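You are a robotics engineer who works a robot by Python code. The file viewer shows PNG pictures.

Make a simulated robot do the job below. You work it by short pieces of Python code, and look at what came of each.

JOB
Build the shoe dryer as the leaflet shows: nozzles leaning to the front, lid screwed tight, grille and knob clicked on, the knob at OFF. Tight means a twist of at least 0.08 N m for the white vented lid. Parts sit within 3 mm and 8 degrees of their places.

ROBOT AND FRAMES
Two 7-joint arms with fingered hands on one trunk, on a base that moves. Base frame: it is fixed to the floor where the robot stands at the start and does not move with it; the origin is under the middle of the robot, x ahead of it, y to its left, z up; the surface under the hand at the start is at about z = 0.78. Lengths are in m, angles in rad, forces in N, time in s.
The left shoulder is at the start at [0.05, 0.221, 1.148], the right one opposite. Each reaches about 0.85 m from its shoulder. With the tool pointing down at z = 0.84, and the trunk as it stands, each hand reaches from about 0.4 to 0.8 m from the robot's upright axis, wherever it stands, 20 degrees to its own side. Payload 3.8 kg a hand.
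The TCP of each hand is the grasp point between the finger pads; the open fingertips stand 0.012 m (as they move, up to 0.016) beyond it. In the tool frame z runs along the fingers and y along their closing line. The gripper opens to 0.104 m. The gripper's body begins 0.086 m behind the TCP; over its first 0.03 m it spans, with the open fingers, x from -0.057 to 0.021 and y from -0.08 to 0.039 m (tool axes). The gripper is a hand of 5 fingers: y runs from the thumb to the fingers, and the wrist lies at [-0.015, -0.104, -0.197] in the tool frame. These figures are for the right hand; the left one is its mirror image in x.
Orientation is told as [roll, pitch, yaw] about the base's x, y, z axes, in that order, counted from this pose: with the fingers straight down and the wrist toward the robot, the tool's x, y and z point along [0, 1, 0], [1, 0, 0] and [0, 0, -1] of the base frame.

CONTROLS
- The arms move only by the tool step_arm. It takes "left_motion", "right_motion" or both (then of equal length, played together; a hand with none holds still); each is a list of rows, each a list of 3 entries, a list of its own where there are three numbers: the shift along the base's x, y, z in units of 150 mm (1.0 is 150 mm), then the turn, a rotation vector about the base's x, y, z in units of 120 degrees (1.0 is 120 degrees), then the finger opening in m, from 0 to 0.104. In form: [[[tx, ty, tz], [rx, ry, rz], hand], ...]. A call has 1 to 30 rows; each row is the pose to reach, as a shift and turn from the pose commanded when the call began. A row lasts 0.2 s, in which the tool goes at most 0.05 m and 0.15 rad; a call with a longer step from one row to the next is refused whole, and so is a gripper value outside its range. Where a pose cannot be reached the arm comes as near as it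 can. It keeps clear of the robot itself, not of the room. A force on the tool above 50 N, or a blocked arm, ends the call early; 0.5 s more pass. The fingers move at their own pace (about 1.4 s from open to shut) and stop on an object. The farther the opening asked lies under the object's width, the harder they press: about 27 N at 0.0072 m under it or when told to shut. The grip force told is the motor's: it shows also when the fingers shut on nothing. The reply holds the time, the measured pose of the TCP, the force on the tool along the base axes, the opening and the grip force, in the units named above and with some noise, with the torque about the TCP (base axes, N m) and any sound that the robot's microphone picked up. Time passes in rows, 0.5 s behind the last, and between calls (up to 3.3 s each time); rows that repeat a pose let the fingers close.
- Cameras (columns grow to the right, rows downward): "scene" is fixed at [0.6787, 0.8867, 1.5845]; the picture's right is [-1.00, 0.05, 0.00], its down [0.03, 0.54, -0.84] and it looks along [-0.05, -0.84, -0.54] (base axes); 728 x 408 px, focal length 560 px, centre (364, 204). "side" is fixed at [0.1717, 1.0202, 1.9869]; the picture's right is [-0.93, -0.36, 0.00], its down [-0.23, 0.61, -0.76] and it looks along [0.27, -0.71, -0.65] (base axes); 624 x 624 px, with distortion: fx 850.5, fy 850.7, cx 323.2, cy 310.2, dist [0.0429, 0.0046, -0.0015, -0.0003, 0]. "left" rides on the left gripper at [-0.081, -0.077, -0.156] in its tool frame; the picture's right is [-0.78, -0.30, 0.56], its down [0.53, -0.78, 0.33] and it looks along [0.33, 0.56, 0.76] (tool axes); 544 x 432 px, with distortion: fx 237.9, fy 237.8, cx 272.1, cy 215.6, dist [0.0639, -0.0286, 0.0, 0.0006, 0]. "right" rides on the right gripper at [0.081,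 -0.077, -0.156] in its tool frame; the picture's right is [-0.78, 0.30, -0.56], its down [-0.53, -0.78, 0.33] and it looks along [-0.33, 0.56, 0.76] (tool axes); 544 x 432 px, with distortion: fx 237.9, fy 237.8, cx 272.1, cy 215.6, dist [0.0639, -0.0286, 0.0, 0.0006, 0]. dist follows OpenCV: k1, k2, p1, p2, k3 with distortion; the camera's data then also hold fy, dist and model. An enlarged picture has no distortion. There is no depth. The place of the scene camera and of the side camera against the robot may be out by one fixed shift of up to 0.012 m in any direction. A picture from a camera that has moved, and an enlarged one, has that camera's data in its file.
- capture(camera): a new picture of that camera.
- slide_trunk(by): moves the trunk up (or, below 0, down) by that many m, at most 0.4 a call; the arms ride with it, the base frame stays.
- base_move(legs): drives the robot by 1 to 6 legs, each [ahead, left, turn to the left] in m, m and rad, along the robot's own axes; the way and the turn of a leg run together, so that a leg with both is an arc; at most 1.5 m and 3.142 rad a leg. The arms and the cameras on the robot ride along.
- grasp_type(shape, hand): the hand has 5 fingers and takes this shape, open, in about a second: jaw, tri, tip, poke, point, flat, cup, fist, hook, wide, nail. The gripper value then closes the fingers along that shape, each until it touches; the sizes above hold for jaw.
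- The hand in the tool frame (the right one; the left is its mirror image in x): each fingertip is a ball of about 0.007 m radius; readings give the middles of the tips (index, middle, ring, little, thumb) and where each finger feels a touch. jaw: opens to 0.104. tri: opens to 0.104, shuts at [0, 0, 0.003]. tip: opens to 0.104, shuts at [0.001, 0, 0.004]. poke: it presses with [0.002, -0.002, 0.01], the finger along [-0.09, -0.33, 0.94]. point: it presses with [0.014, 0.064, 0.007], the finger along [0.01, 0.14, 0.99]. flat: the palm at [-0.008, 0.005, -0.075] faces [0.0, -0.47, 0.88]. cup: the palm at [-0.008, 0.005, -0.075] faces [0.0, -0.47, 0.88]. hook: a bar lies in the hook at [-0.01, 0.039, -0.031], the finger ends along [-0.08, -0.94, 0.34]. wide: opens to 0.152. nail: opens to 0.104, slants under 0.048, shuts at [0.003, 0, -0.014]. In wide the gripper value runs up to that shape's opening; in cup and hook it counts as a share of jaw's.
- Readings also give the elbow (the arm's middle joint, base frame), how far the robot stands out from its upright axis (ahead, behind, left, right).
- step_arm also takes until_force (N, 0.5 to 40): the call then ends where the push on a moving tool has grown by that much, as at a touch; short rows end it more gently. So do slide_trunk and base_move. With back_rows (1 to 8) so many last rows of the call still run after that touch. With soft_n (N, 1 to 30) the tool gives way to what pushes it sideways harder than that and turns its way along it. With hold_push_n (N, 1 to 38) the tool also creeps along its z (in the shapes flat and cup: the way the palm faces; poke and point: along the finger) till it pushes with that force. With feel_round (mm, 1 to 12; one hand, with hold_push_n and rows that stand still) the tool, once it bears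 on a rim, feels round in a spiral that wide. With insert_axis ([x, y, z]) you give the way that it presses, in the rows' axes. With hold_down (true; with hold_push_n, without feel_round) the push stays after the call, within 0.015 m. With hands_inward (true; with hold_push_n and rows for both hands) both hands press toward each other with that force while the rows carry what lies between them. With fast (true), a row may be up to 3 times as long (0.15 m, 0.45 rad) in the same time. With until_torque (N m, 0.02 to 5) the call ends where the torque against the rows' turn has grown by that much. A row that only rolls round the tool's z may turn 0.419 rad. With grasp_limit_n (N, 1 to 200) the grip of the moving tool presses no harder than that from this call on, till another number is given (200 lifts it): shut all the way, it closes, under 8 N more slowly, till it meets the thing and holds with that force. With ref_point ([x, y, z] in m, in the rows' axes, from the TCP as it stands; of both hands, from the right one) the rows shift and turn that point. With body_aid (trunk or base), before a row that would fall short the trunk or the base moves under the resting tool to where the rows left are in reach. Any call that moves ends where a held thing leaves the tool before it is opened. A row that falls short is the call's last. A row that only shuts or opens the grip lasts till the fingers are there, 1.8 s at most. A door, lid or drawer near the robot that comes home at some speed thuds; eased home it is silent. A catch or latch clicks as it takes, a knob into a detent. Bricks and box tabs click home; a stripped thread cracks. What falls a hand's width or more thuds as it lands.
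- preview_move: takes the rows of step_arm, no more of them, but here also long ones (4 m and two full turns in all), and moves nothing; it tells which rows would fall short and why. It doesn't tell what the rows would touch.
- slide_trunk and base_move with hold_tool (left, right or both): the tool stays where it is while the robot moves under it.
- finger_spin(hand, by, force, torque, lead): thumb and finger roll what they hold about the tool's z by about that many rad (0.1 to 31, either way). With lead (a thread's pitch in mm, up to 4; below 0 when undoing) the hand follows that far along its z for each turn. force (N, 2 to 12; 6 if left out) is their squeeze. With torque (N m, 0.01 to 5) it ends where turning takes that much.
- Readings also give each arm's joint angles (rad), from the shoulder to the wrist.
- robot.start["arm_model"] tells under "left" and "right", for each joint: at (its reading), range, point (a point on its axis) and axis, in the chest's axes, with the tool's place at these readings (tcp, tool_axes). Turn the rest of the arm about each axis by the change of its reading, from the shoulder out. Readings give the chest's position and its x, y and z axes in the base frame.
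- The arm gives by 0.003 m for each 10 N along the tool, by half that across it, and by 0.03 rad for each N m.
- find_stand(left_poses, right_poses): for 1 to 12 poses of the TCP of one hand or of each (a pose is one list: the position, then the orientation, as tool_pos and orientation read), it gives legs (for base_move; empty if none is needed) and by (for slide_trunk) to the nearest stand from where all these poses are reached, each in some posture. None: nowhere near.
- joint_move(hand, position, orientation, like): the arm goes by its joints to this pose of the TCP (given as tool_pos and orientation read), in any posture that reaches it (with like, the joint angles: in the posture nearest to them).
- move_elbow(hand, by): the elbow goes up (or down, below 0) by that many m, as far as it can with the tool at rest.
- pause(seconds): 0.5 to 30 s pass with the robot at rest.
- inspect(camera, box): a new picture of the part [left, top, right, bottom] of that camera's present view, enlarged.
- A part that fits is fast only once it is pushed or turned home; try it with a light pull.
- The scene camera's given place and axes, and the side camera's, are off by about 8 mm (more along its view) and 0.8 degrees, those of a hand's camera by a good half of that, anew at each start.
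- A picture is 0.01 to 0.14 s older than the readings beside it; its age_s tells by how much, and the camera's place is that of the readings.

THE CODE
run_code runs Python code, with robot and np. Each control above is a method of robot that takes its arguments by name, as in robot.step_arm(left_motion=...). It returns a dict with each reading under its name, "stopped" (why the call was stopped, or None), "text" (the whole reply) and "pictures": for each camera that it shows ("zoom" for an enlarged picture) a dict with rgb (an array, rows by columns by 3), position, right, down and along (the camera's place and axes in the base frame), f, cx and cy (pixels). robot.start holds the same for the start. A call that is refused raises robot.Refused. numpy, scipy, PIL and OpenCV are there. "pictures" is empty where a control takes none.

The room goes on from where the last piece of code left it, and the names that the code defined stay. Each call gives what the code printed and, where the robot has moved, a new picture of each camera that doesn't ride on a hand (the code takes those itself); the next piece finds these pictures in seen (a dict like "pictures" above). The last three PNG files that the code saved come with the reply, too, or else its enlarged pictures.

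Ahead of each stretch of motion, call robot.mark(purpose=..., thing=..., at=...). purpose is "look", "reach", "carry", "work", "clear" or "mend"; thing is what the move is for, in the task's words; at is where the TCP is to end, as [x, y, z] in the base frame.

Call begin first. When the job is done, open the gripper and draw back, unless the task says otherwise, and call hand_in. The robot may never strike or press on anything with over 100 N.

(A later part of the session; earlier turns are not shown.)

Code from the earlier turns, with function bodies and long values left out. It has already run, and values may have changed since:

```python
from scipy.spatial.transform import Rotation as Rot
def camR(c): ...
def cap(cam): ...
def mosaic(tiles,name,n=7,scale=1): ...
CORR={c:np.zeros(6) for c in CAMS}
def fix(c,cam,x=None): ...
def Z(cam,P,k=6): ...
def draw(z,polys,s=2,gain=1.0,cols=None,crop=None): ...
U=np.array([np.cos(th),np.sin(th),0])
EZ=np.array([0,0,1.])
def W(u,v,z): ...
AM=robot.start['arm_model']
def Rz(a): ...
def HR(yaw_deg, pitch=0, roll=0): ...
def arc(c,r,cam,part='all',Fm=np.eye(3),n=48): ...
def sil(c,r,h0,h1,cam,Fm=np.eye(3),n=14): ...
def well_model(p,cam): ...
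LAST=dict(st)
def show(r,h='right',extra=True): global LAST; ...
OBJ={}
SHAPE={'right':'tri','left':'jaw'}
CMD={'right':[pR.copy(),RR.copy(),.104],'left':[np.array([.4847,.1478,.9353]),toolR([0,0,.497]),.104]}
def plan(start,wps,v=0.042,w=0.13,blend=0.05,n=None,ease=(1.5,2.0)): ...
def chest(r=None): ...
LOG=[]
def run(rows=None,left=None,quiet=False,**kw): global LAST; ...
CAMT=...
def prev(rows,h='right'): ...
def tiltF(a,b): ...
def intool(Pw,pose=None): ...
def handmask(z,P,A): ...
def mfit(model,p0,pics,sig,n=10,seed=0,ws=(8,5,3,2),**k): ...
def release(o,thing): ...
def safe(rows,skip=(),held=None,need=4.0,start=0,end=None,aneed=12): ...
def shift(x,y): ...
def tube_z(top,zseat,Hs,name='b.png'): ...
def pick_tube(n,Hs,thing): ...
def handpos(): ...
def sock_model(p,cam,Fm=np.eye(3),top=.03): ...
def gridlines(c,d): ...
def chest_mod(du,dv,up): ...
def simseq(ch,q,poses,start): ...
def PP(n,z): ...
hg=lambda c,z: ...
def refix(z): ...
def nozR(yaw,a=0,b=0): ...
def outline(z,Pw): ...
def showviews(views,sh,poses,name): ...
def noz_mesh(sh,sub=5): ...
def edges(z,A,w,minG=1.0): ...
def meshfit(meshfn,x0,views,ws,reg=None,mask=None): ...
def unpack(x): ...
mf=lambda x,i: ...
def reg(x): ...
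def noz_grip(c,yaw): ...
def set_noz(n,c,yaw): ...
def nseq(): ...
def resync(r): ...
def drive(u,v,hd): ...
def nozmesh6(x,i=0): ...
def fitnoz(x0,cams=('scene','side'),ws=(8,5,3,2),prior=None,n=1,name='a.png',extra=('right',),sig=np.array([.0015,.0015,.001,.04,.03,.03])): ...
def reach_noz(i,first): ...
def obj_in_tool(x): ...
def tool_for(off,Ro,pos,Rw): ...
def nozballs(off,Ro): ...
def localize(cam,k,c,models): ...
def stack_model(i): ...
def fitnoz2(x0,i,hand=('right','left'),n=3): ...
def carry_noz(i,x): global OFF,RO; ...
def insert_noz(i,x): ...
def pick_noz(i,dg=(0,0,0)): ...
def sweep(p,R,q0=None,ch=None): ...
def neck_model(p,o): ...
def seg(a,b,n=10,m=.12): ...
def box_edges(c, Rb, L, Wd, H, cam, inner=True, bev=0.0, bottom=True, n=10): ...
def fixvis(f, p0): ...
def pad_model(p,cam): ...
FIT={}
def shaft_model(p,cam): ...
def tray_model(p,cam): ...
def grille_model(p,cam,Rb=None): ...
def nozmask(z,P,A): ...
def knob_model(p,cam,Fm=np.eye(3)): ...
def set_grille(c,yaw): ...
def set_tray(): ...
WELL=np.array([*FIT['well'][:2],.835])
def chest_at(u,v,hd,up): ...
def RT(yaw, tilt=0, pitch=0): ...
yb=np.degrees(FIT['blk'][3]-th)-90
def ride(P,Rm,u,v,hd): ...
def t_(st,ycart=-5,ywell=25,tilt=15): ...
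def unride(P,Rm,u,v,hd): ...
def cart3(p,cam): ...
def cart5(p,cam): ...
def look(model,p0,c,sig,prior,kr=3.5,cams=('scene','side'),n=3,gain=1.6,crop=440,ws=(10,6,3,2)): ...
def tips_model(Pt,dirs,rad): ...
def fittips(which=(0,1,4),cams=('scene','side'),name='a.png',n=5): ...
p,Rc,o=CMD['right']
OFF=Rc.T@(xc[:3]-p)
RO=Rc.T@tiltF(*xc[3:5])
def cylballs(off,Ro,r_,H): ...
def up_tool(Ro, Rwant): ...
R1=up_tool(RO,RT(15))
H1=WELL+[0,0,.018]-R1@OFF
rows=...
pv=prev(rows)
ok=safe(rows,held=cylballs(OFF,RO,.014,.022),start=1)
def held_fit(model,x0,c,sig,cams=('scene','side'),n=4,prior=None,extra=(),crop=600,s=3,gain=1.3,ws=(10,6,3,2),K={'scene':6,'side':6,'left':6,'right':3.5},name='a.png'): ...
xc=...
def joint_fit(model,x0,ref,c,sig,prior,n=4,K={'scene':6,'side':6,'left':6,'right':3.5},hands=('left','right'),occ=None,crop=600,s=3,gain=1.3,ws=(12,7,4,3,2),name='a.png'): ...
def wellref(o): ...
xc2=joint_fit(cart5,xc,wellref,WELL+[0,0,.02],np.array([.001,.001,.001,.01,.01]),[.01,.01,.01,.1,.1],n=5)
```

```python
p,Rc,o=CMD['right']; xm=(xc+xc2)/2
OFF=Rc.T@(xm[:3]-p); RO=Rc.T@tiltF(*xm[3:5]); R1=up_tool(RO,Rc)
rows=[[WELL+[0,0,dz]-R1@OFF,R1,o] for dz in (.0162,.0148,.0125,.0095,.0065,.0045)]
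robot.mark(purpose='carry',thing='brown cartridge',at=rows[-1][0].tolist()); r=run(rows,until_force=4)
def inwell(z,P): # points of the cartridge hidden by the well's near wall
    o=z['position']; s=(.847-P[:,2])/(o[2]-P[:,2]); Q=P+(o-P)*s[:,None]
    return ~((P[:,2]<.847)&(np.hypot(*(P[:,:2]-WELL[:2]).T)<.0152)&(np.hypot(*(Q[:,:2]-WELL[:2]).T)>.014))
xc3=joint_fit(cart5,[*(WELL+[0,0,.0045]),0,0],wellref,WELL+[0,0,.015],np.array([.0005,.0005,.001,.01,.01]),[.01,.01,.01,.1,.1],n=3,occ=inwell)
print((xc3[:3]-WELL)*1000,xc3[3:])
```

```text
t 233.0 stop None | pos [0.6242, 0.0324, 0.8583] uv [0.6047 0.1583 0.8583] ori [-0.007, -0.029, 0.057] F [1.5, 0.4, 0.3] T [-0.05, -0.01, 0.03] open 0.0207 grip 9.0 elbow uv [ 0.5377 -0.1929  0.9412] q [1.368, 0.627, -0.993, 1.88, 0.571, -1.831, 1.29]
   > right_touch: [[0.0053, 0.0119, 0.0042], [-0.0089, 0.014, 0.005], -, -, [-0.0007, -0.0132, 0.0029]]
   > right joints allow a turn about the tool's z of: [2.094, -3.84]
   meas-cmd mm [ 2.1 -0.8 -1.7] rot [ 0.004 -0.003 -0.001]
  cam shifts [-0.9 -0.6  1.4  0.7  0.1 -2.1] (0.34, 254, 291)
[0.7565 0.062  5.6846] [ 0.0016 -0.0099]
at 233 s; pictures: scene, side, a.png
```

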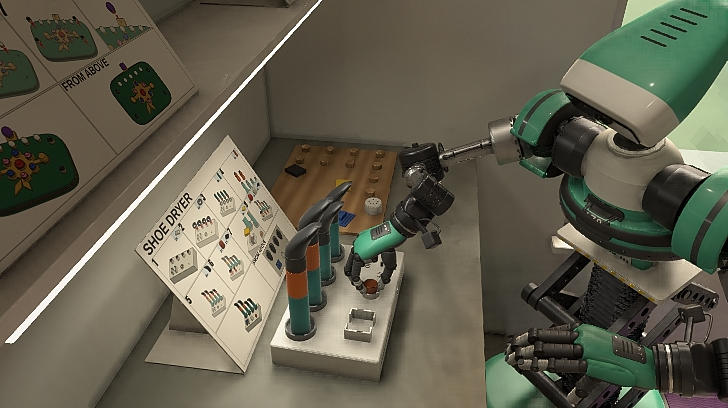

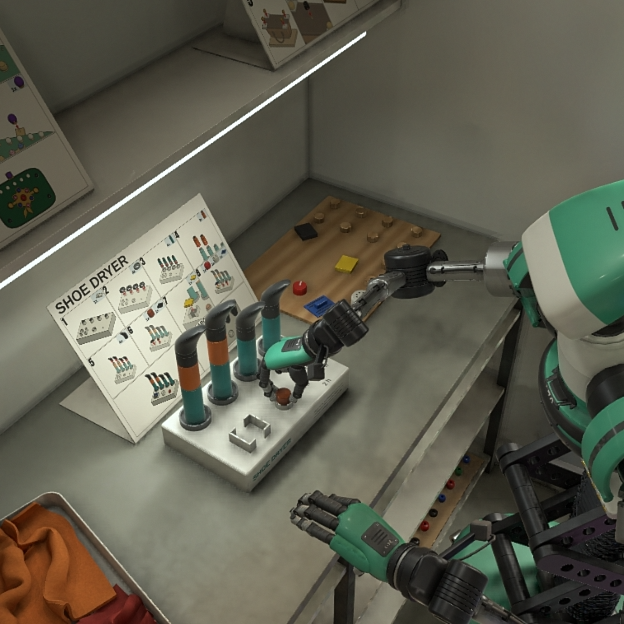

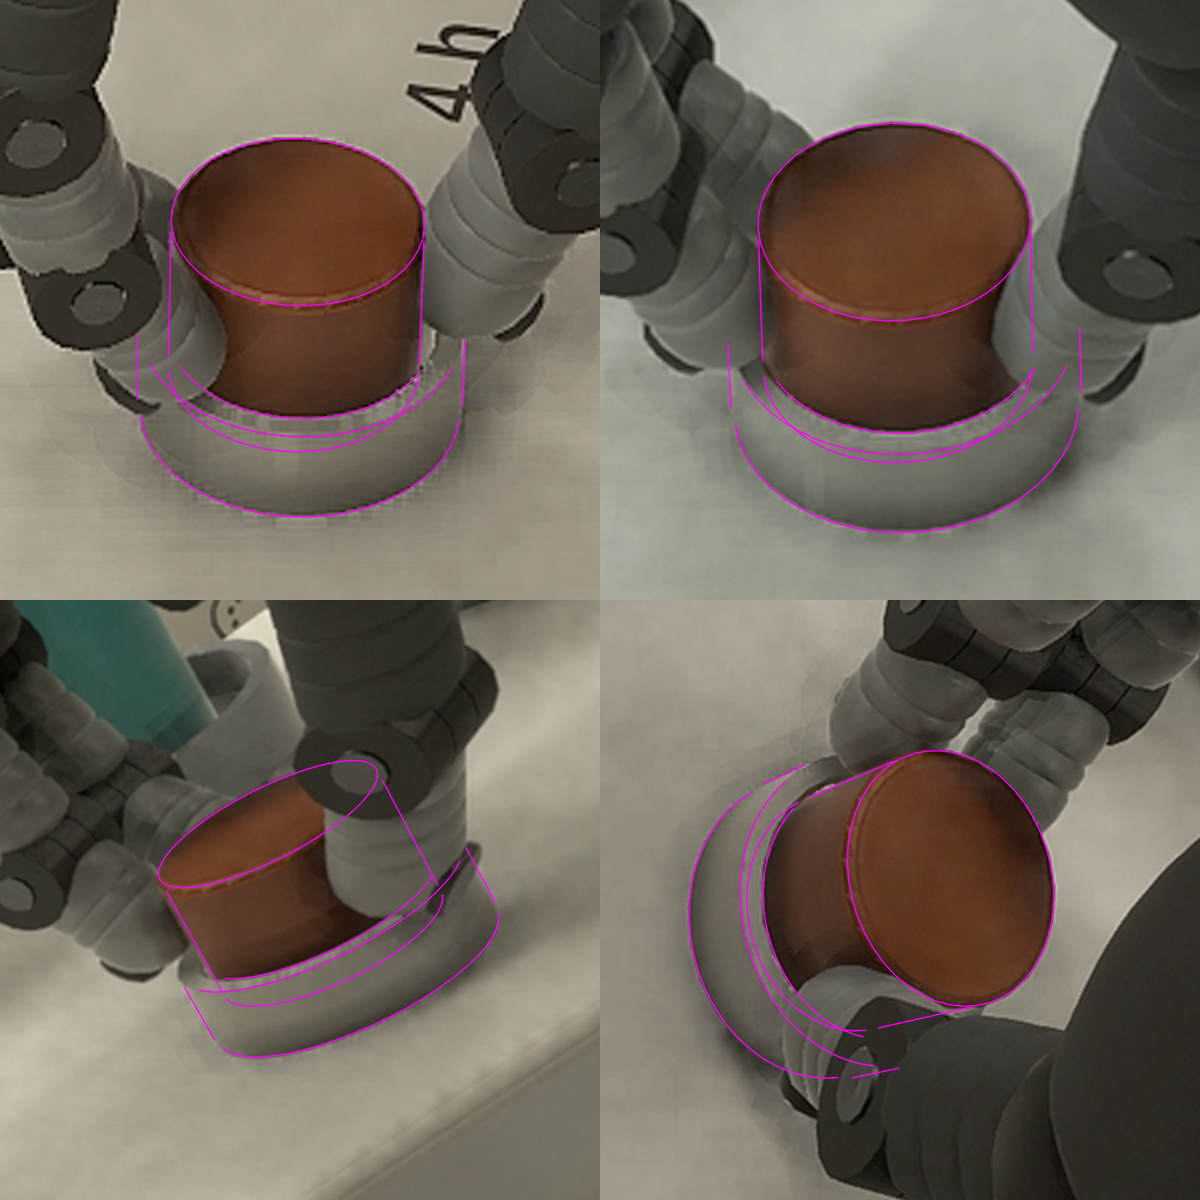

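```python
r=release(.042,'brown cartridge')
xc3=joint_fit(cart5,[*(WELL+[0,0,.0006]),0,0],wellref,WELL+[0,0,.015],np.array([.0005,.0005,.001,.01,.01]),[.01,.01,.01,.1,.1],n=3,occ=inwell)
print((xc3[:3]-WELL)*1000,xc3[3:])
```

```text
t 234.7 stop None | pos [0.6242, 0.0329, 0.8579] uv [0.6046 0.1588 0.8579] ori [-0.008, -0.027, 0.059] F [0.0, 0.7, -0.2] T [0.01, -0.02, 0.02] open 0.0424 grip 0.1 elbow uv [ 0.5377 -0.1929  0.9412] q [1.368, 0.627, -0.993, 1.878, 0.571, -1.829, 1.29]
   > left_mean force: [0.17, 0.06, -0.1]
   > right_mean force: [-0.29, -0.01, 0.73]
   > right joints allow a turn about the tool's z of: [2.094, -3.84]
   meas-cmd mm [ 2.1 -0.3 -2.1] rot [ 0.003 -0.001  0.001]
  cam shifts [-2.6  0.7  2.4  0.5  0.  -1.7] (0.36, 276, 324)
[ 0.1487 -0.9559  0.1062] [0.0252 0.0004]
at 235 s; pictures: scene, side, a.png
```

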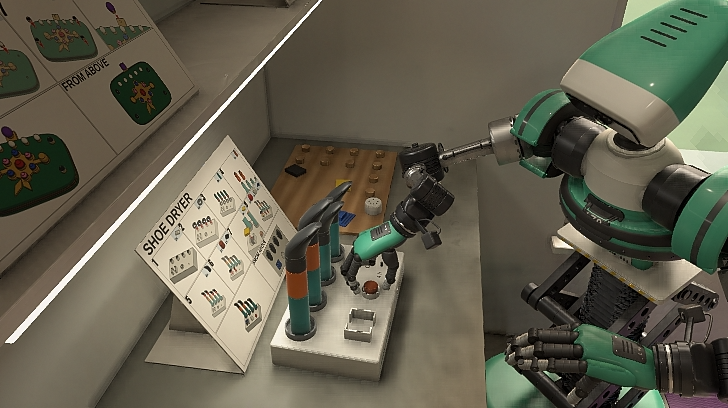

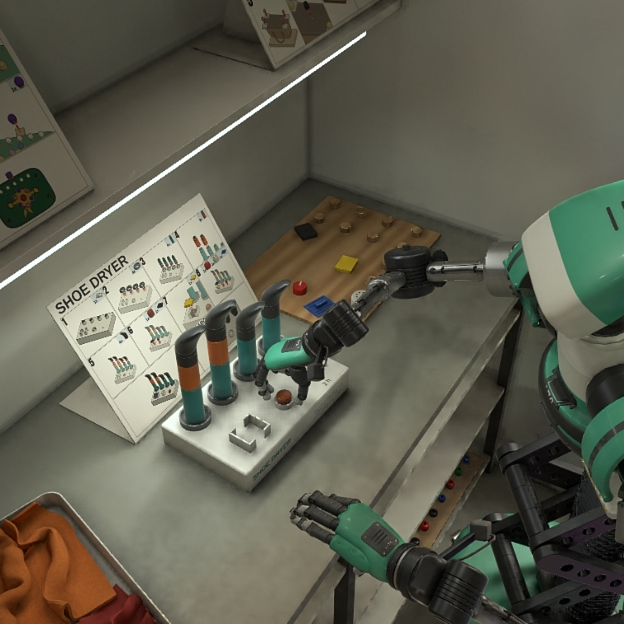

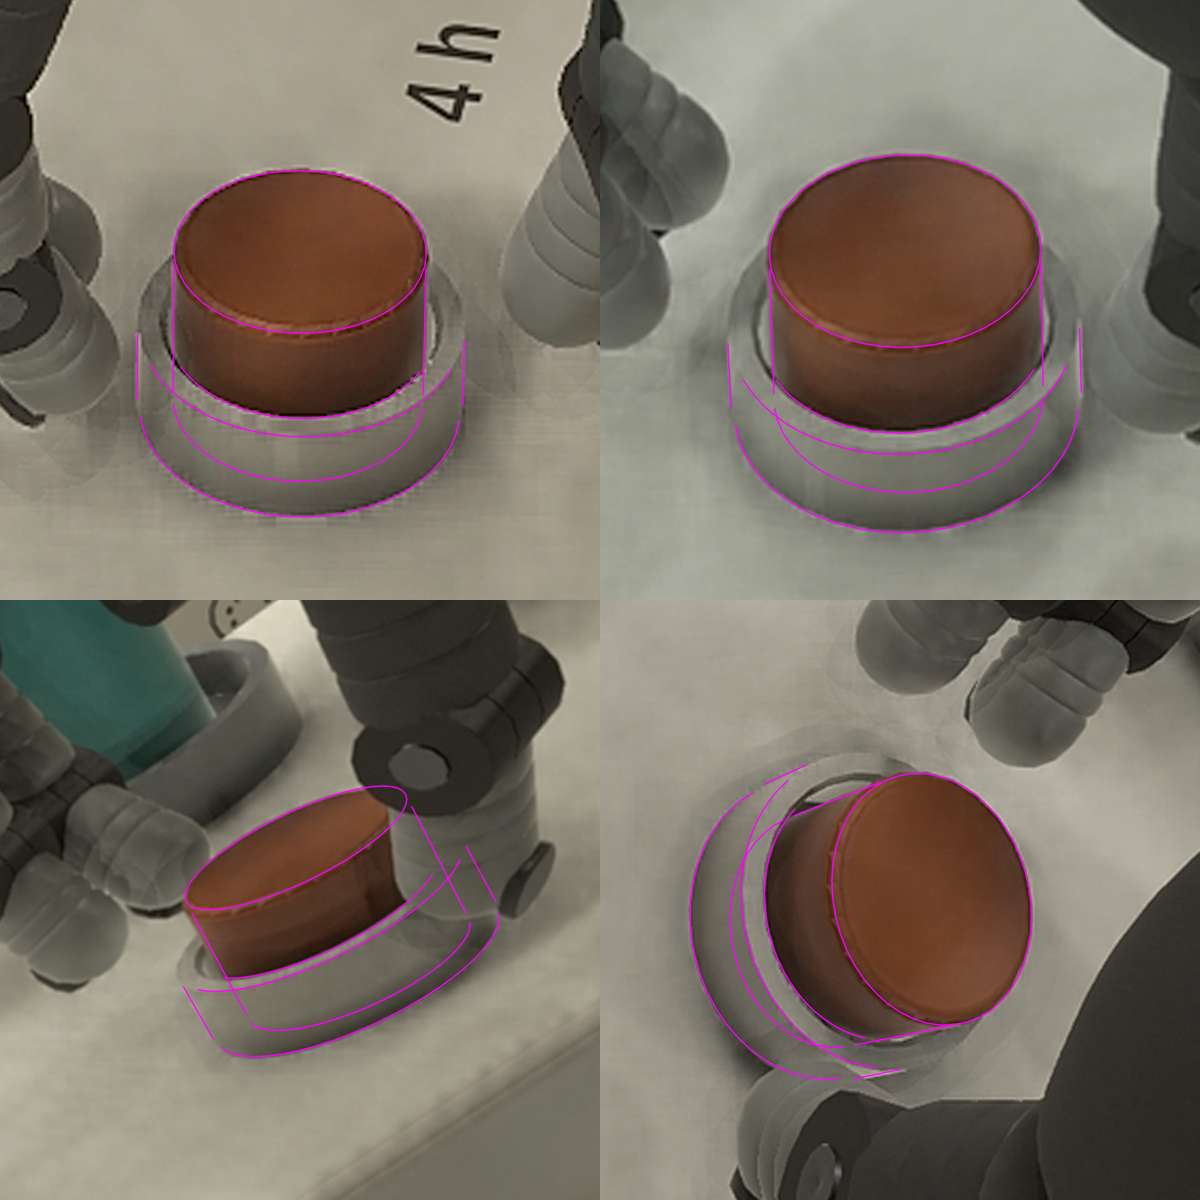

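```python
OBJ['cart']=[(*WELL[:2],.014,.835,.857)]
p,Rc,o=CMD['right']
for tilt in (10,14):
    Rb=RT(yb,tilt); gb=np.array([*FIT['blk'][:2],.803])
    rows=plan(CMD['right'],[(p+[0,0,.04]-.004*U,None,None),(W(.585,-.08,.915),RT(20),None),(gb+[0,0,.075]-.02*U,Rb,.06),(gb+[0,0,.055],None,None)],blend=[.02,.10,.03],ease=(2.5,3))
    print(tilt,prev(rows+[[gb,Rb,.06]])); print(safe(rows,start=1))
    w=gb+Rb@[-.015,-.104,-.197]; print('d',np.linalg.norm(w-(chest()[0]+chest()[1]@np.array(AM['right']['point'][1]))))
```

```text
10 every row is in reach
n 20 hand [('cart', 25.9, 0), ('N4', 28.9, 2), ('N3', 32.6, 1), ('well', 34.9, 0)] 
  arm0 ([('wall', 56, 11), ('lid', 94, 0), ('table', 101, 0)], 'ikerr 0.0000 dmax 0.607', array([ 1.51,  1.39, -1.02,  0.64,  1.87, -1.23, -1.21]), array([ 0.505, -0.391,  1.032]), 77) 
  armP ([('table', 8, 10), ('lid', 92, 0), ('board', 105, 3)], 'ikerr 0.0000 dmax 0.607', array([ 1.18,  1.05,  0.36,  0.64,  0.81, -1.54, -1.28]), array([ 0.525, -0.342,  0.981]), 13)
True
d 0.6086400625658834
14 every row is in reach
n 20 hand [('cart', 25.9, 0), ('N4', 28.9, 2), ('N3', 32.6, 1), ('well', 34.9, 0)] 
  arm0 ([('wall', 57, 11), ('lid', 94, 0), ('table', 101, 0)], 'ikerr 0.0000 dmax 0.593', array([ 1.43,  1.48, -1.04,  0.81,  1.92, -1.12, -1.17]), array([ 0.49 , -0.411,  1.036]), 83) 
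  armP ([('table', 11, 11), ('lid', 92, 0), ('board', 105, 3)], 'ikerr 0.0000 dmax 0.593', array([ 1.01,  1.03,  0.45,  0.81,  0.85, -1.52, -1.25]), array([ 0.515, -0.349,  0.957]), 16)
True
d 0.5954014461251826
at 235 s; pictures: scene, side
```

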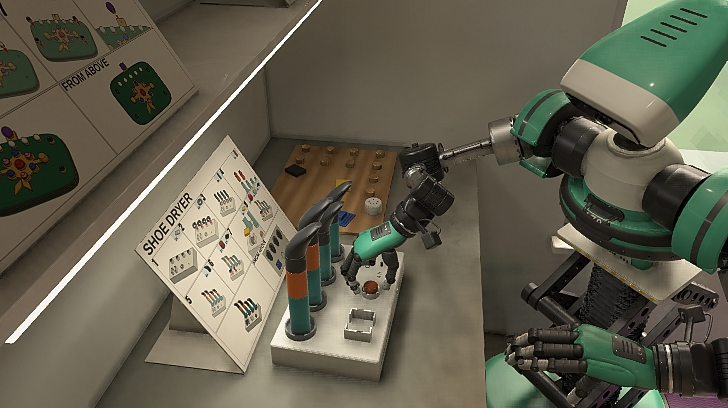

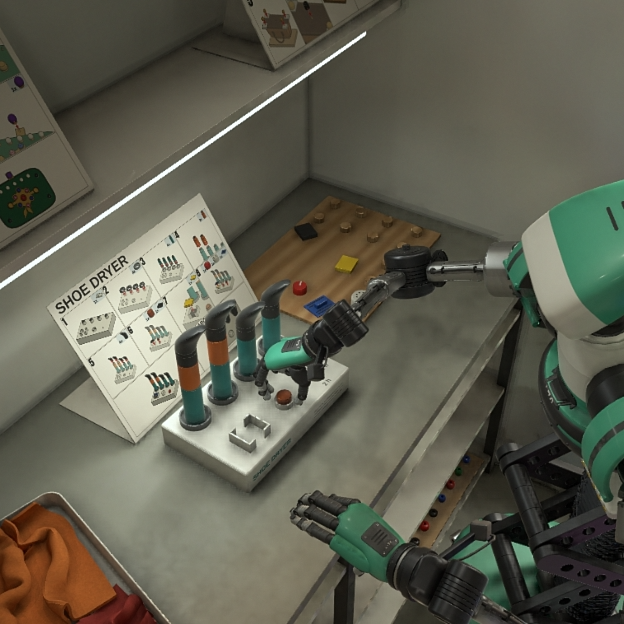

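```python
TILT=11; Rb=RT(yb,TILT)
rows=plan(CMD['right'],[(p+[0,0,.04]-.004*U,None,None),(W(.585,-.08,.915),RT(20),None),(gb+[0,0,.075]-.02*U,Rb,.104),(gb+[0,0,.055],None,None)],blend=[.02,.10,.03],ease=(2.5,3))
pv=prev(rows); print(pv); ok=safe(rows,start=1); print(ok)
if ok and pv.startswith('every'):
    robot.mark(purpose='reach',thing='black pad',at=gb.tolist()); r=run(rows)
    if r['stopped'] is None:
        r=robot.grasp_type(shape='tip',hand='right'); show(r); SHAPE['right']='tip'; CMD['right'][2]=.104; print(r['right_fingertips'])
        def blk4(p,cam): return pad_model([*p[:4],*FIT['blk'][4:7]],cam)
        pb,d=look(blk4,FIT['blk'][:4],FIT['blk'][:3]+[0,0,.005],np.array([.001,.001,0,.01]),[.01,.01,.0003,.1])
        dh=fittips(which=(0,4),name='b.png')
```

```text
every row is in reach
n 20 hand [('cart', 25.9, 0), ('N4', 28.9, 2), ('N3', 32.6, 1), ('well', 34.9, 0)] 
  arm0 ([('wall', 56, 11), ('lid', 94, 0), ('table', 101, 0)], 'ikerr 0.0000 dmax 0.603', array([ 1.48,  1.41, -1.02,  0.69,  1.88, -1.2 , -1.2 ]), array([ 0.501, -0.397,  1.033]), 78) 
  armP ([('table', 8, 11), ('lid', 92, 0), ('board', 105, 3)], 'ikerr 0.0000 dmax 0.603', array([ 1.13,  1.04,  0.39,  0.69,  0.82, -1.54, -1.27]), array([ 0.522, -0.344,  0.974]), 14)
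True
t 239.2 stop None | pos [0.8088, -0.5413, 0.8556] uv [ 0.9018 -0.366   0.8556] ori [-0.187, 0.003, 0.804] F [0.4, 0.7, -0.2] T [-0.04, -0.01, 0.03] open 0.0962 grip 0.2 elbow uv [ 0.5048 -0.3925  1.0284] q [1.398, 1.389, -0.862, 0.672, 1.813, -1.232, -1.196]
   > right joints allow a turn about the tool's z of: [2.793, 0.0]
   meas-cmd mm [ 0.4  0.1 -2.4] rot [ 0.001  0.006 -0.   ]
t 240.2 stop None | pos [0.8087, -0.5413, 0.856] uv [ 0.9017 -0.3661  0.856 ] ori [-0.19, 0.006, 0.802] F [0.5, -0.2, 0.8] T [-0.01, -0.01, 0.0] open 0.0894 grip 0.1 elbow uv [ 0.5023 -0.395   1.0271] q [1.396, 1.393, -0.862, 0.679, 1.813, -1.227, -1.192]
[[0.0009, 0.0579, 0.0027], [-0.0091, -0.0026, -0.0413], [-0.0253, -0.0075, -0.0561], [-0.0364, -0.008, -0.0618], [-0.0005, -0.059, 0.0011]]
fixed cams: shift mm [-0.0244 -0.006  -0.0004] [2.3739] (0.2, 100, 100)
hand cam, in command frame, minus fixed (mm) [[ 1.5968 -4.3133 -0.278 ]
 [ 1.5874 -4.3446 -0.278 ]
 [ 1.603  -4.3113 -0.278 ]] (0.27, 46, 48)
hand true - cmd mm [-0.5946  2.7508  1.1055  0.2597] (0.42, 47, 64)
at 246 s; pictures: scene, side, a.png, b.png
```

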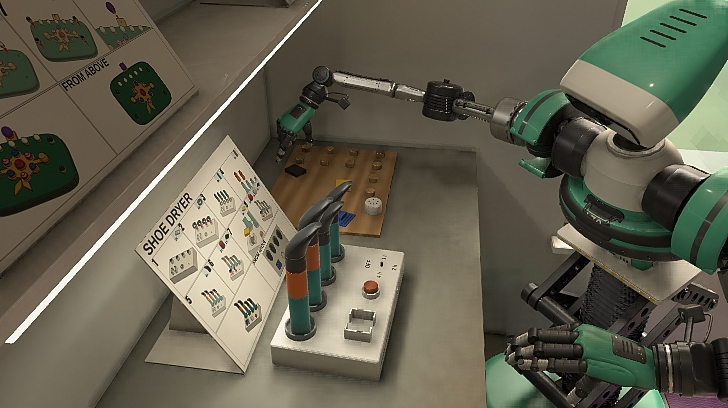

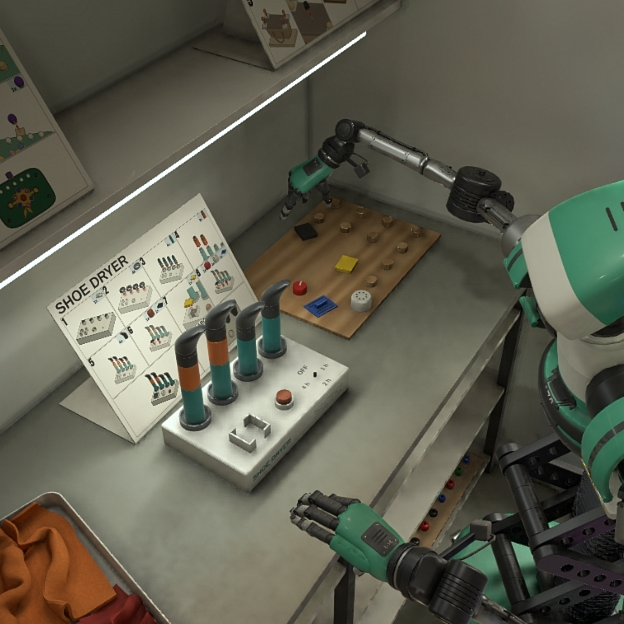

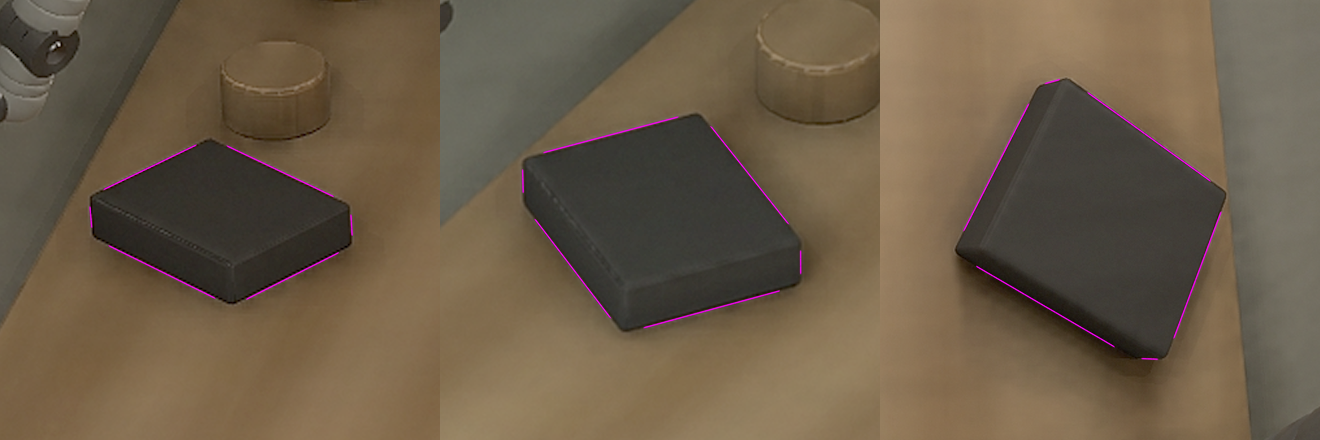

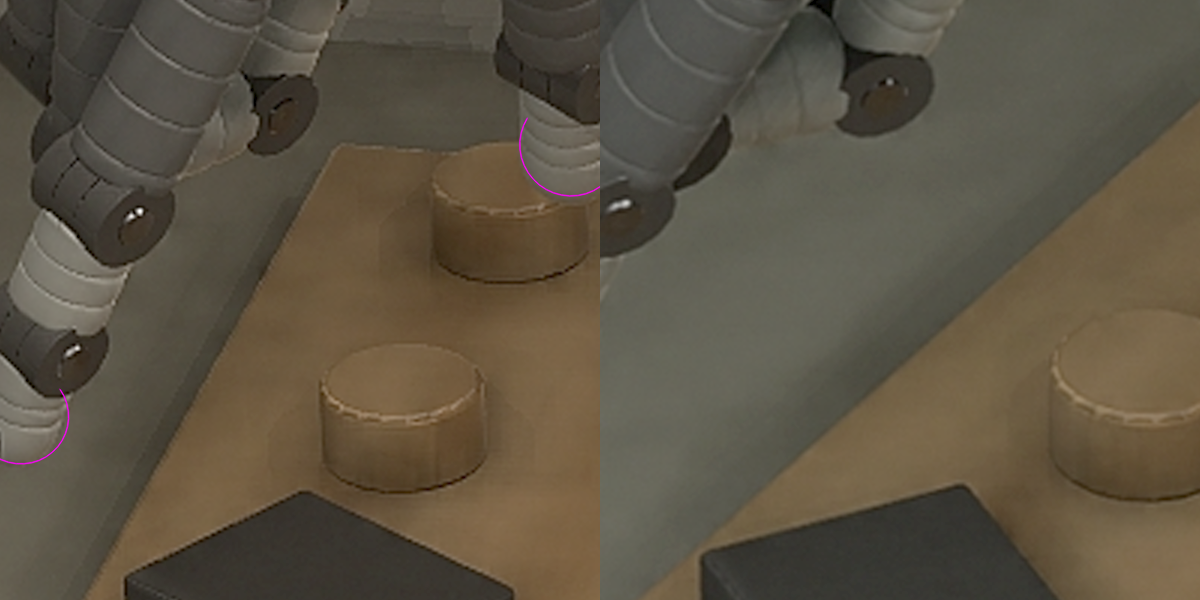

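```python
def intoolfit(model,x0,c,kr=3.5,n=3,sig=None,prior=None,crop=600,s=1.5,gain=1.6,ws=(20,12,6,3,2)):
    z=Z('right',c,kr); Rc=np.stack([z['right'],z['down'],z['along']],1)@np.array(CAMT['right'][1]).T if np.shape(CAMT['right'][1])==(3,3) else None
    p,info,t=mfit(model,x0,[z],sig,n=n,ws=ws,prior=prior,mask=handmask,crop=crop,s=s,gain=gain)
    return p,info,t,z
print(CAMT['right']); print(CORR)
```

```text
(array([ 0.0822, -0.0765, -0.1555]), array([[-0.7764, -0.535 , -0.333 ],
       [ 0.297 , -0.777 ,  0.555 ],
       [-0.556 ,  0.332 ,  0.762 ]]))
{'scene': array([ 0.0009, -0.0128,  0.0139,  0.0029, -0.0063, -0.0108]), 'side': array([-0.0003, -0.0044,  0.0036, -0.    ,  0.0036, -0.001 ]), 'left': array([-0.0029, -0.0004, -0.0059,  0.002 , -0.0004,  0.0028]), 'right': array([-0.0013, -0.0023, -0.0023, -0.0017, -0.004 , -0.0032])}
at 246 s; pictures: none, as the robot has not moved
```

```python
def toolcam(z):
    # the same picture with the camera placed by the commanded tool pose (no reading noise)
    c=fix(cap('right'),'right'); raw=cap('right'); Rr=camR(raw); Rt=Rr@np.linalg.inv(CAMT['right'][1]); Rt=Rot.from_matrix(Rt).as_matrix(); pt=raw['position']-Rt@CAMT['right'][0]
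    p,R,_=CMD['right']; Q=R@Rt.T; d=dict(z); d['position']=p+Q@(z['position']-pt)
    for k in ('right','down','along'): d[k]=Q@z[k]
    return d
c=FIT['blk'][:3]+[0,0,.005]
z=toolcam(Z('right',c,4))
ph,info,t=mfit(blk4,pb,[z],np.array([.001,.001,.001,.01]),n=4,ws=(25,12,6,3,2),mask=handmask,crop=600,s=1.5,gain=1.8)
print('hand cam, cmd frame - fixed',(ph[:3]-pb[:3])*1000,np.degrees(ph[3]-pb[3]),info, 'in tool',CMD['right'][1].T@(ph[:3]-pb[:3])*1000)
def fittips(which=(0,1,4),cams=('scene','side'),name='a.png',n=5):
    p,R,_=CMD['right']; tp=np.array(LAST['right_fingertips'])[list(which)]; Pt=p+tp@R.T
    dirs=[R@np.array([0,-np.sign(t[1])*.5,1]) for t in tp]
    pics=[Z(k,Pt.mean(0),6) for k in cams]
    d,info,t=mfit(tips_model(Pt,dirs,[.0069 if k<4 else .0076 for k in which]),[0,0,0,0],pics,np.array([.001,.001,.001,0]),n=n,ws=(7,4,3,2),prior=[.004,.004,.004,.00005],crop=700,s=1.8,gain=1.5)
    mosaic(t,name,len(t)); print('hand true - cmd mm',d*1000,info); return d[:3]
dh=fittips(which=(0,4),name='b.png'); mosaic(t,'a.png',1)
print([ (round(t_,1),np.round((m-c_)*1000,1)) for h,t_,c_,m in LOG[-6:]])
```

```text
hand cam, cmd frame - fixed [-0.04   -1.1537  2.3279] 0.15445359155646984 (0.3, 44, 46) in tool [-1.2015 -0.8587 -2.1379]
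hand true - cmd mm [-0.2543  2.3267  0.2302 -0.0028] (0.49, 46, 63)
[(218.8, array([-0.9, -1.1,  0.9])), (225.6, array([ 0.7, -0.4, -3.5])), (231.3, array([-1. , -1. , -2.3])), (233.0, array([ 2.1, -0.8, -1.7])), (234.7, array([ 2.1, -0.3, -2.1])), (239.2, array([ 0.4,  0.1, -2.4]))]
at 250 s; pictures: b.png, a.png
```

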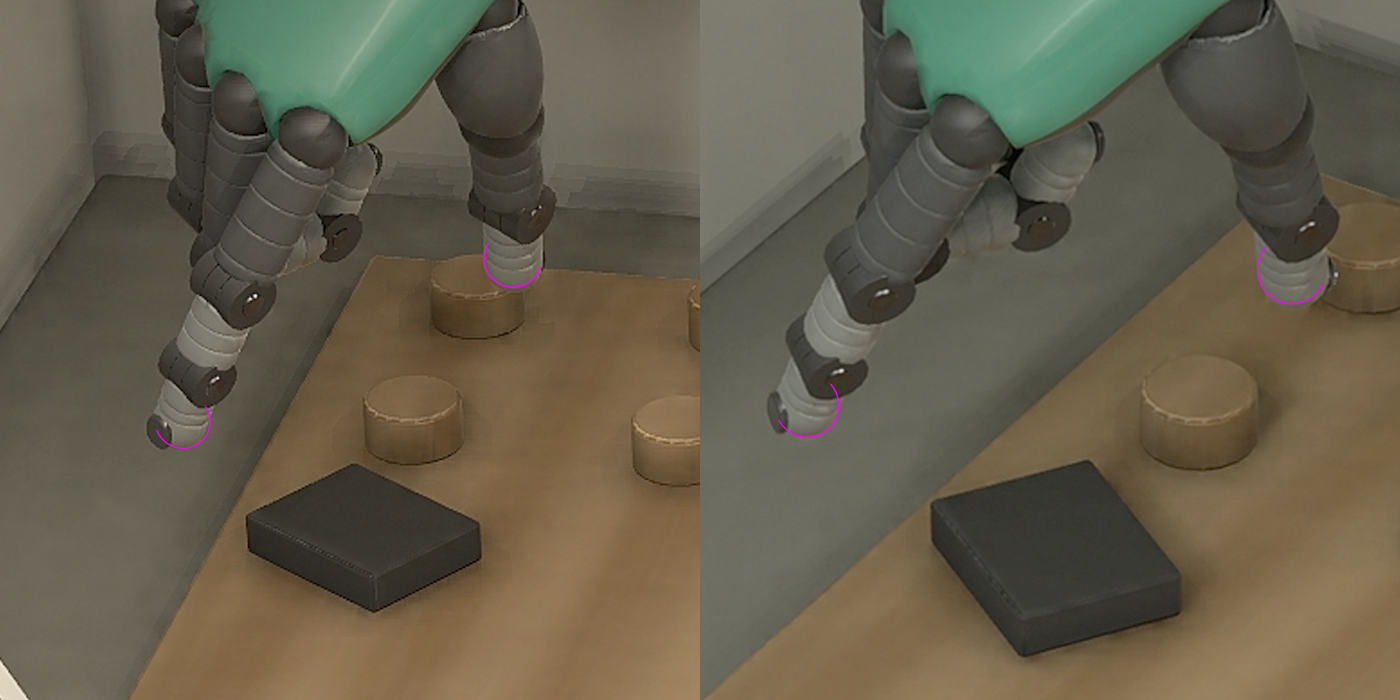

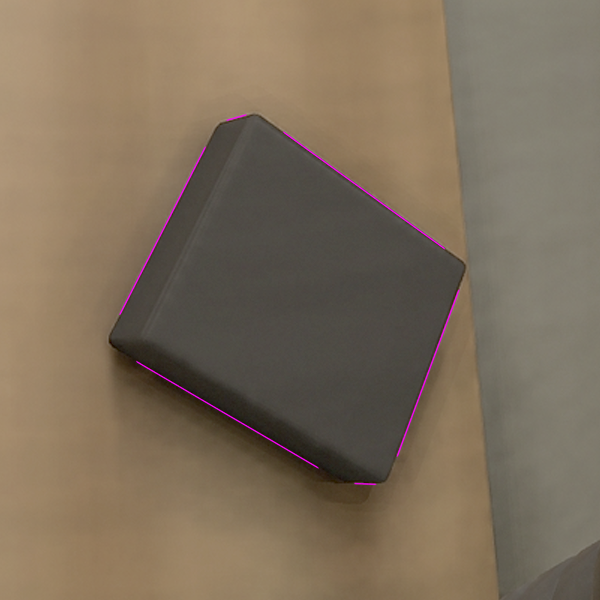

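```python
xh=HR(yb)[:,0]
g=np.array([*pb[:2],.8045])+[0,-.0014,0]-.0008*xh
rows=plan(CMD['right'],[(g+[0,0,.018],Rb,.055),(g,None,None)],v=.012,blend=.004,ease=(1,2))
print(len(rows),[round(r_[2],3) for r_ in rows],safe(rows,skip=('board','table')))
robot.mark(purpose='reach',thing='black pad',at=g.tolist())
r=run(rows,until_force=3)
print(r['right_fingertips'])
dh=fittips(which=(0,4),name='b.png')
z=toolcam(Z('right',c,3.5))
ph,info,t=mfit(blk4,pb,[z],np.array([.001,.001,.001,.01]),n=4,ws=(25,12,6,3,2),mask=handmask,crop=700,s=1.5,gain=1.8); mosaic(t,'a.png',1)
print('pad in tool',intool(ph[:3]+[0,0,.009])*1000,info)
```

```text
n 6 hand [('blk', 5.4, 5), ('table', 12.9, 5), ('peg_t1', 17.6, 5), ('peg_t2', 41.4, 5)] 
  arm0 ([('wall', 131, 3), ('table', 166, 5), ('peg_t2', 167, 5)], 'ikerr 0.0000 dmax 0.607', array([ 1.2 ,  1.37, -0.79,  0.65,  1.91, -1.13, -1.27]), array([ 0.502, -0.391,  1.01 ]), 80) 
  armP ([('wall', 131, 3), ('table', 160, 5), ('peg_n2', 165, 5)], 'ikerr 0.0000 dmax 0.607', array([ 1.12,  1.34, -0.63,  0.65,  1.83, -1.16, -1.26]), array([ 0.503, -0.39 ,  1.004]), 75)
6 [0.096, 0.079, 0.063, 0.055, 0.055, 0.055] True
t 252.6 stop None | pos [0.8108, -0.5433, 0.8024] uv [ 0.9041 -0.3676  0.8024] ori [-0.189, 0.004, 0.802] F [0.5, 0.8, 0.9] T [0.03, 0.0, 0.0] open 0.0546 grip 0.0 elbow uv [ 0.5064 -0.3873  1.0095] q [1.248, 1.361, -0.855, 0.628, 1.932, -1.127, -1.276]
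   > right_touch: [[0.0033, 0.037, 0.012], -, -, -, -]
   > right joints allow a turn about the tool's z of: [0.698, 0.0]
   meas-cmd mm [ 1.8  0.1 -2.1] rot [-0.001  0.005 -0.002]
[[-0.0002, 0.0336, 0.0039], [-0.0092, -0.0031, -0.0478], [-0.0254, -0.0065, -0.0552], [-0.0364, -0.0085, -0.0613], [-0.0006, -0.0353, 0.0025]]
hand true - cmd mm [ 0.5887  1.1788 -2.4833 -0.3305] (0.6, 65, 87)
pad in tool [ 2.265  -0.0434  2.7724] (0.2, 41, 42)
at 253 s; pictures: scene, side, b.png, a.png
```

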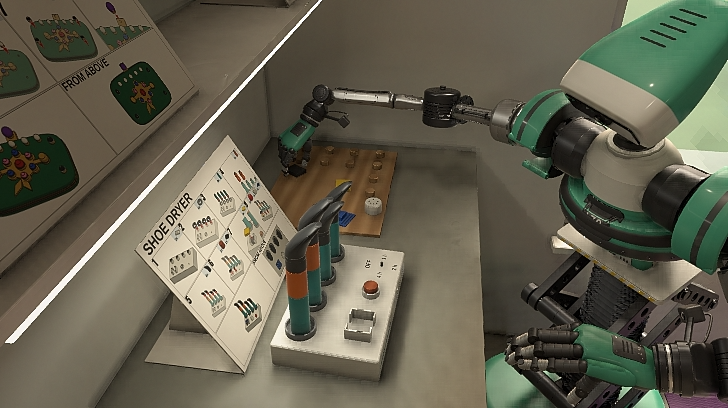

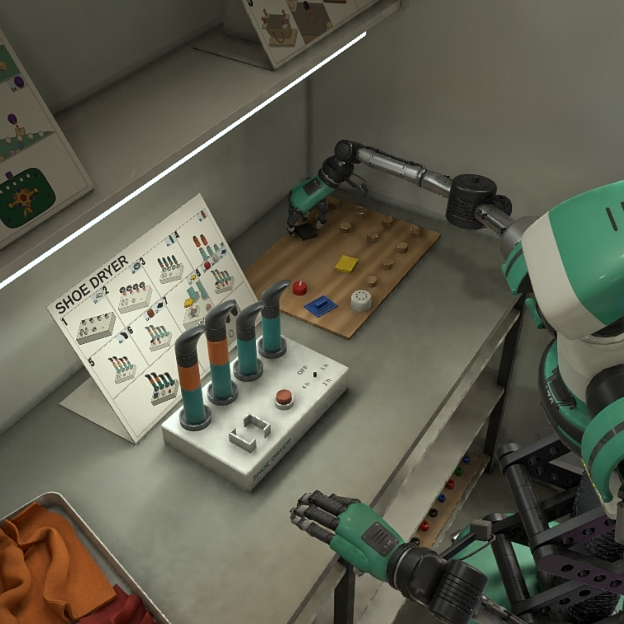

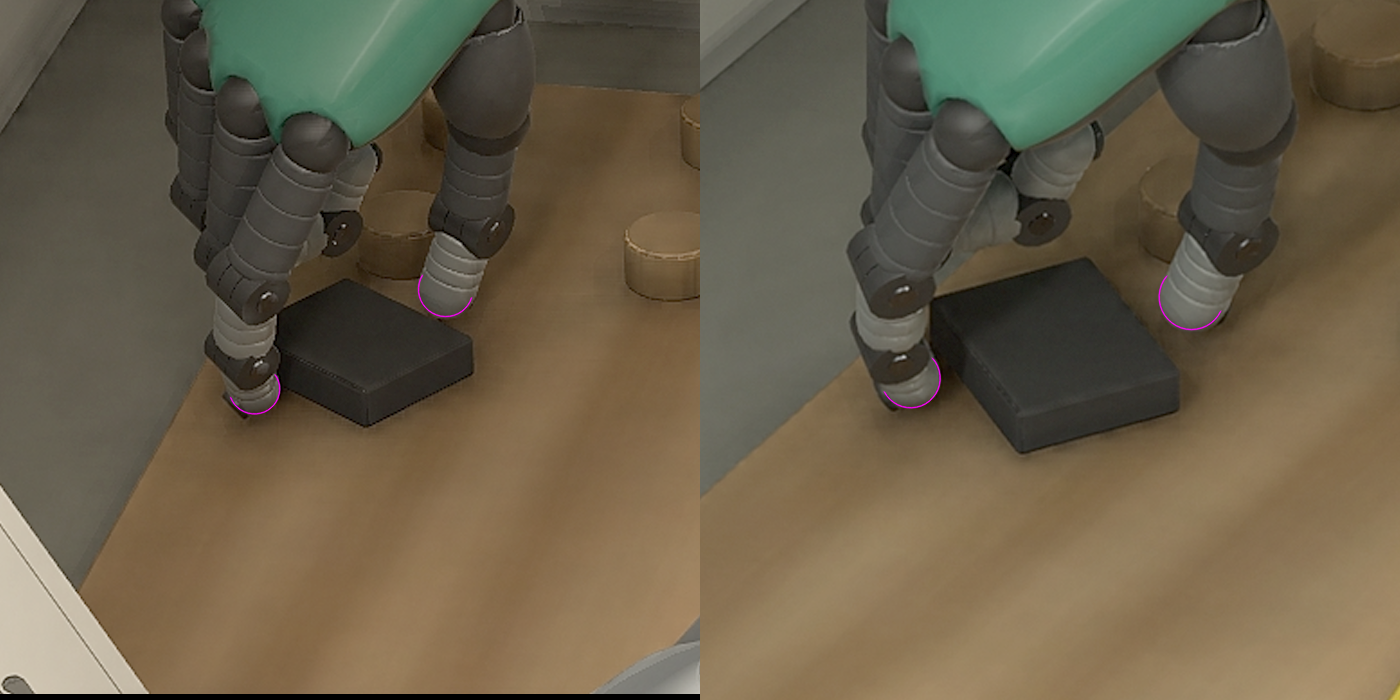

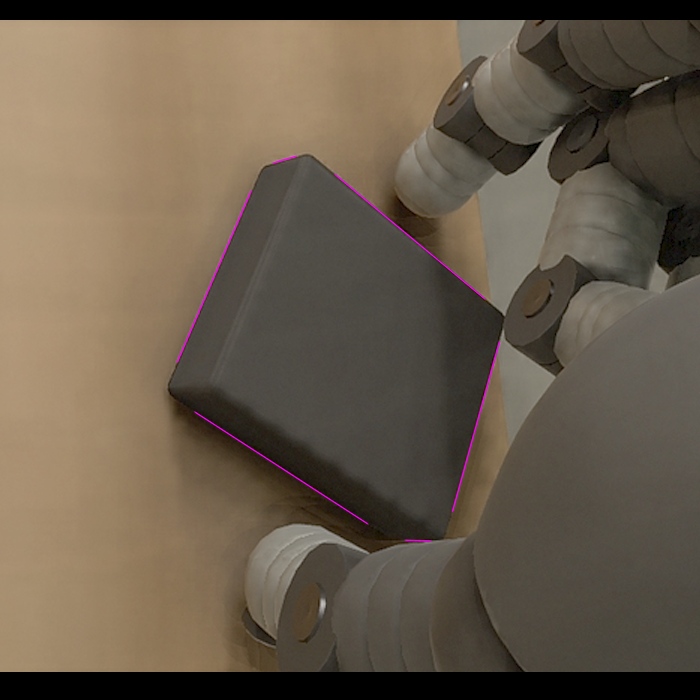

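```python
g2=g+.001*xh+[0,0,.0004]
r=run([[g2,Rb,.048],[g2,Rb,.025]],grasp_limit_n=8); print(r['right_fingertips'])
def padR(p): return tiltF(*p[4:6])@Rz(p[3])
def blk6(p,cam): return box_edges(p[:3],padR(p),*FIT['blk'][4:7],cam,inner=False)
xb,info=held_fit(blk6,[*pb,0,0],c,np.array([.001,.001,.0005,.02,.02,.02]),n=5,prior=[.005,.005,.001,.1,.1,.1],gain=1.8,s=2)
print((xb[:3]-pb[:3])*1000,np.degrees(xb[3]-pb[3]),xb[4:],info)
z=toolcam(Z('right',c,3.5))
ph,info,t=mfit(blk6,xb,[z],np.array([.001,.001,.001,.01,.01,.01]),n=4,ws=(25,12,6,3,2),prior=[.005]*3+[.1,.03,.03],mask=handmask,crop=700,s=1.5,gain=1.8)
print('pad in tool',intool(ph[:3]+[0,0,.009])*1000,np.degrees(ph[3]-pb[3]),ph[4:],info)
```

```text
t 253.9 stop None | pos [0.8086, -0.5433, 0.8029] uv [ 0.902  -0.368   0.8029] ori [-0.19, 0.004, 0.802] F [0.5, 0.1, 2.3] T [0.0, 0.01, 0.04] open 0.0355 grip 7.7 elbow uv [ 0.503  -0.3881  1.0119] q [1.239, 1.368, -0.857, 0.641, 1.939, -1.124, -1.272]
   > right_touch: [[0.0002, 0.0209, 0.0037], -, -, -, [0.0003, -0.0202, 0.0027]]
   > right joints allow a turn about the tool's z of: [0.698, 0.0]
   meas-cmd mm [ 0.3 -0.6 -2. ] rot [-0.001  0.004 -0.002]
[[-0.0005, 0.0251, 0.0031], [-0.0085, -0.0041, -0.0564], [-0.0251, -0.0068, -0.0629], [-0.0362, -0.0084, -0.069], [0.0, -0.025, 0.0028]]
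[ 0.2094 -0.4631  0.0387] -0.8524003333847208 [0.0013 0.0005] (0.21, 76, 79)
pad in tool [-0.1071  1.4023  4.8424] -1.0318161468162534 [-0.0181 -0.0082] (0.15, 39, 40)
at 254 s; pictures: scene, side, a.png
```

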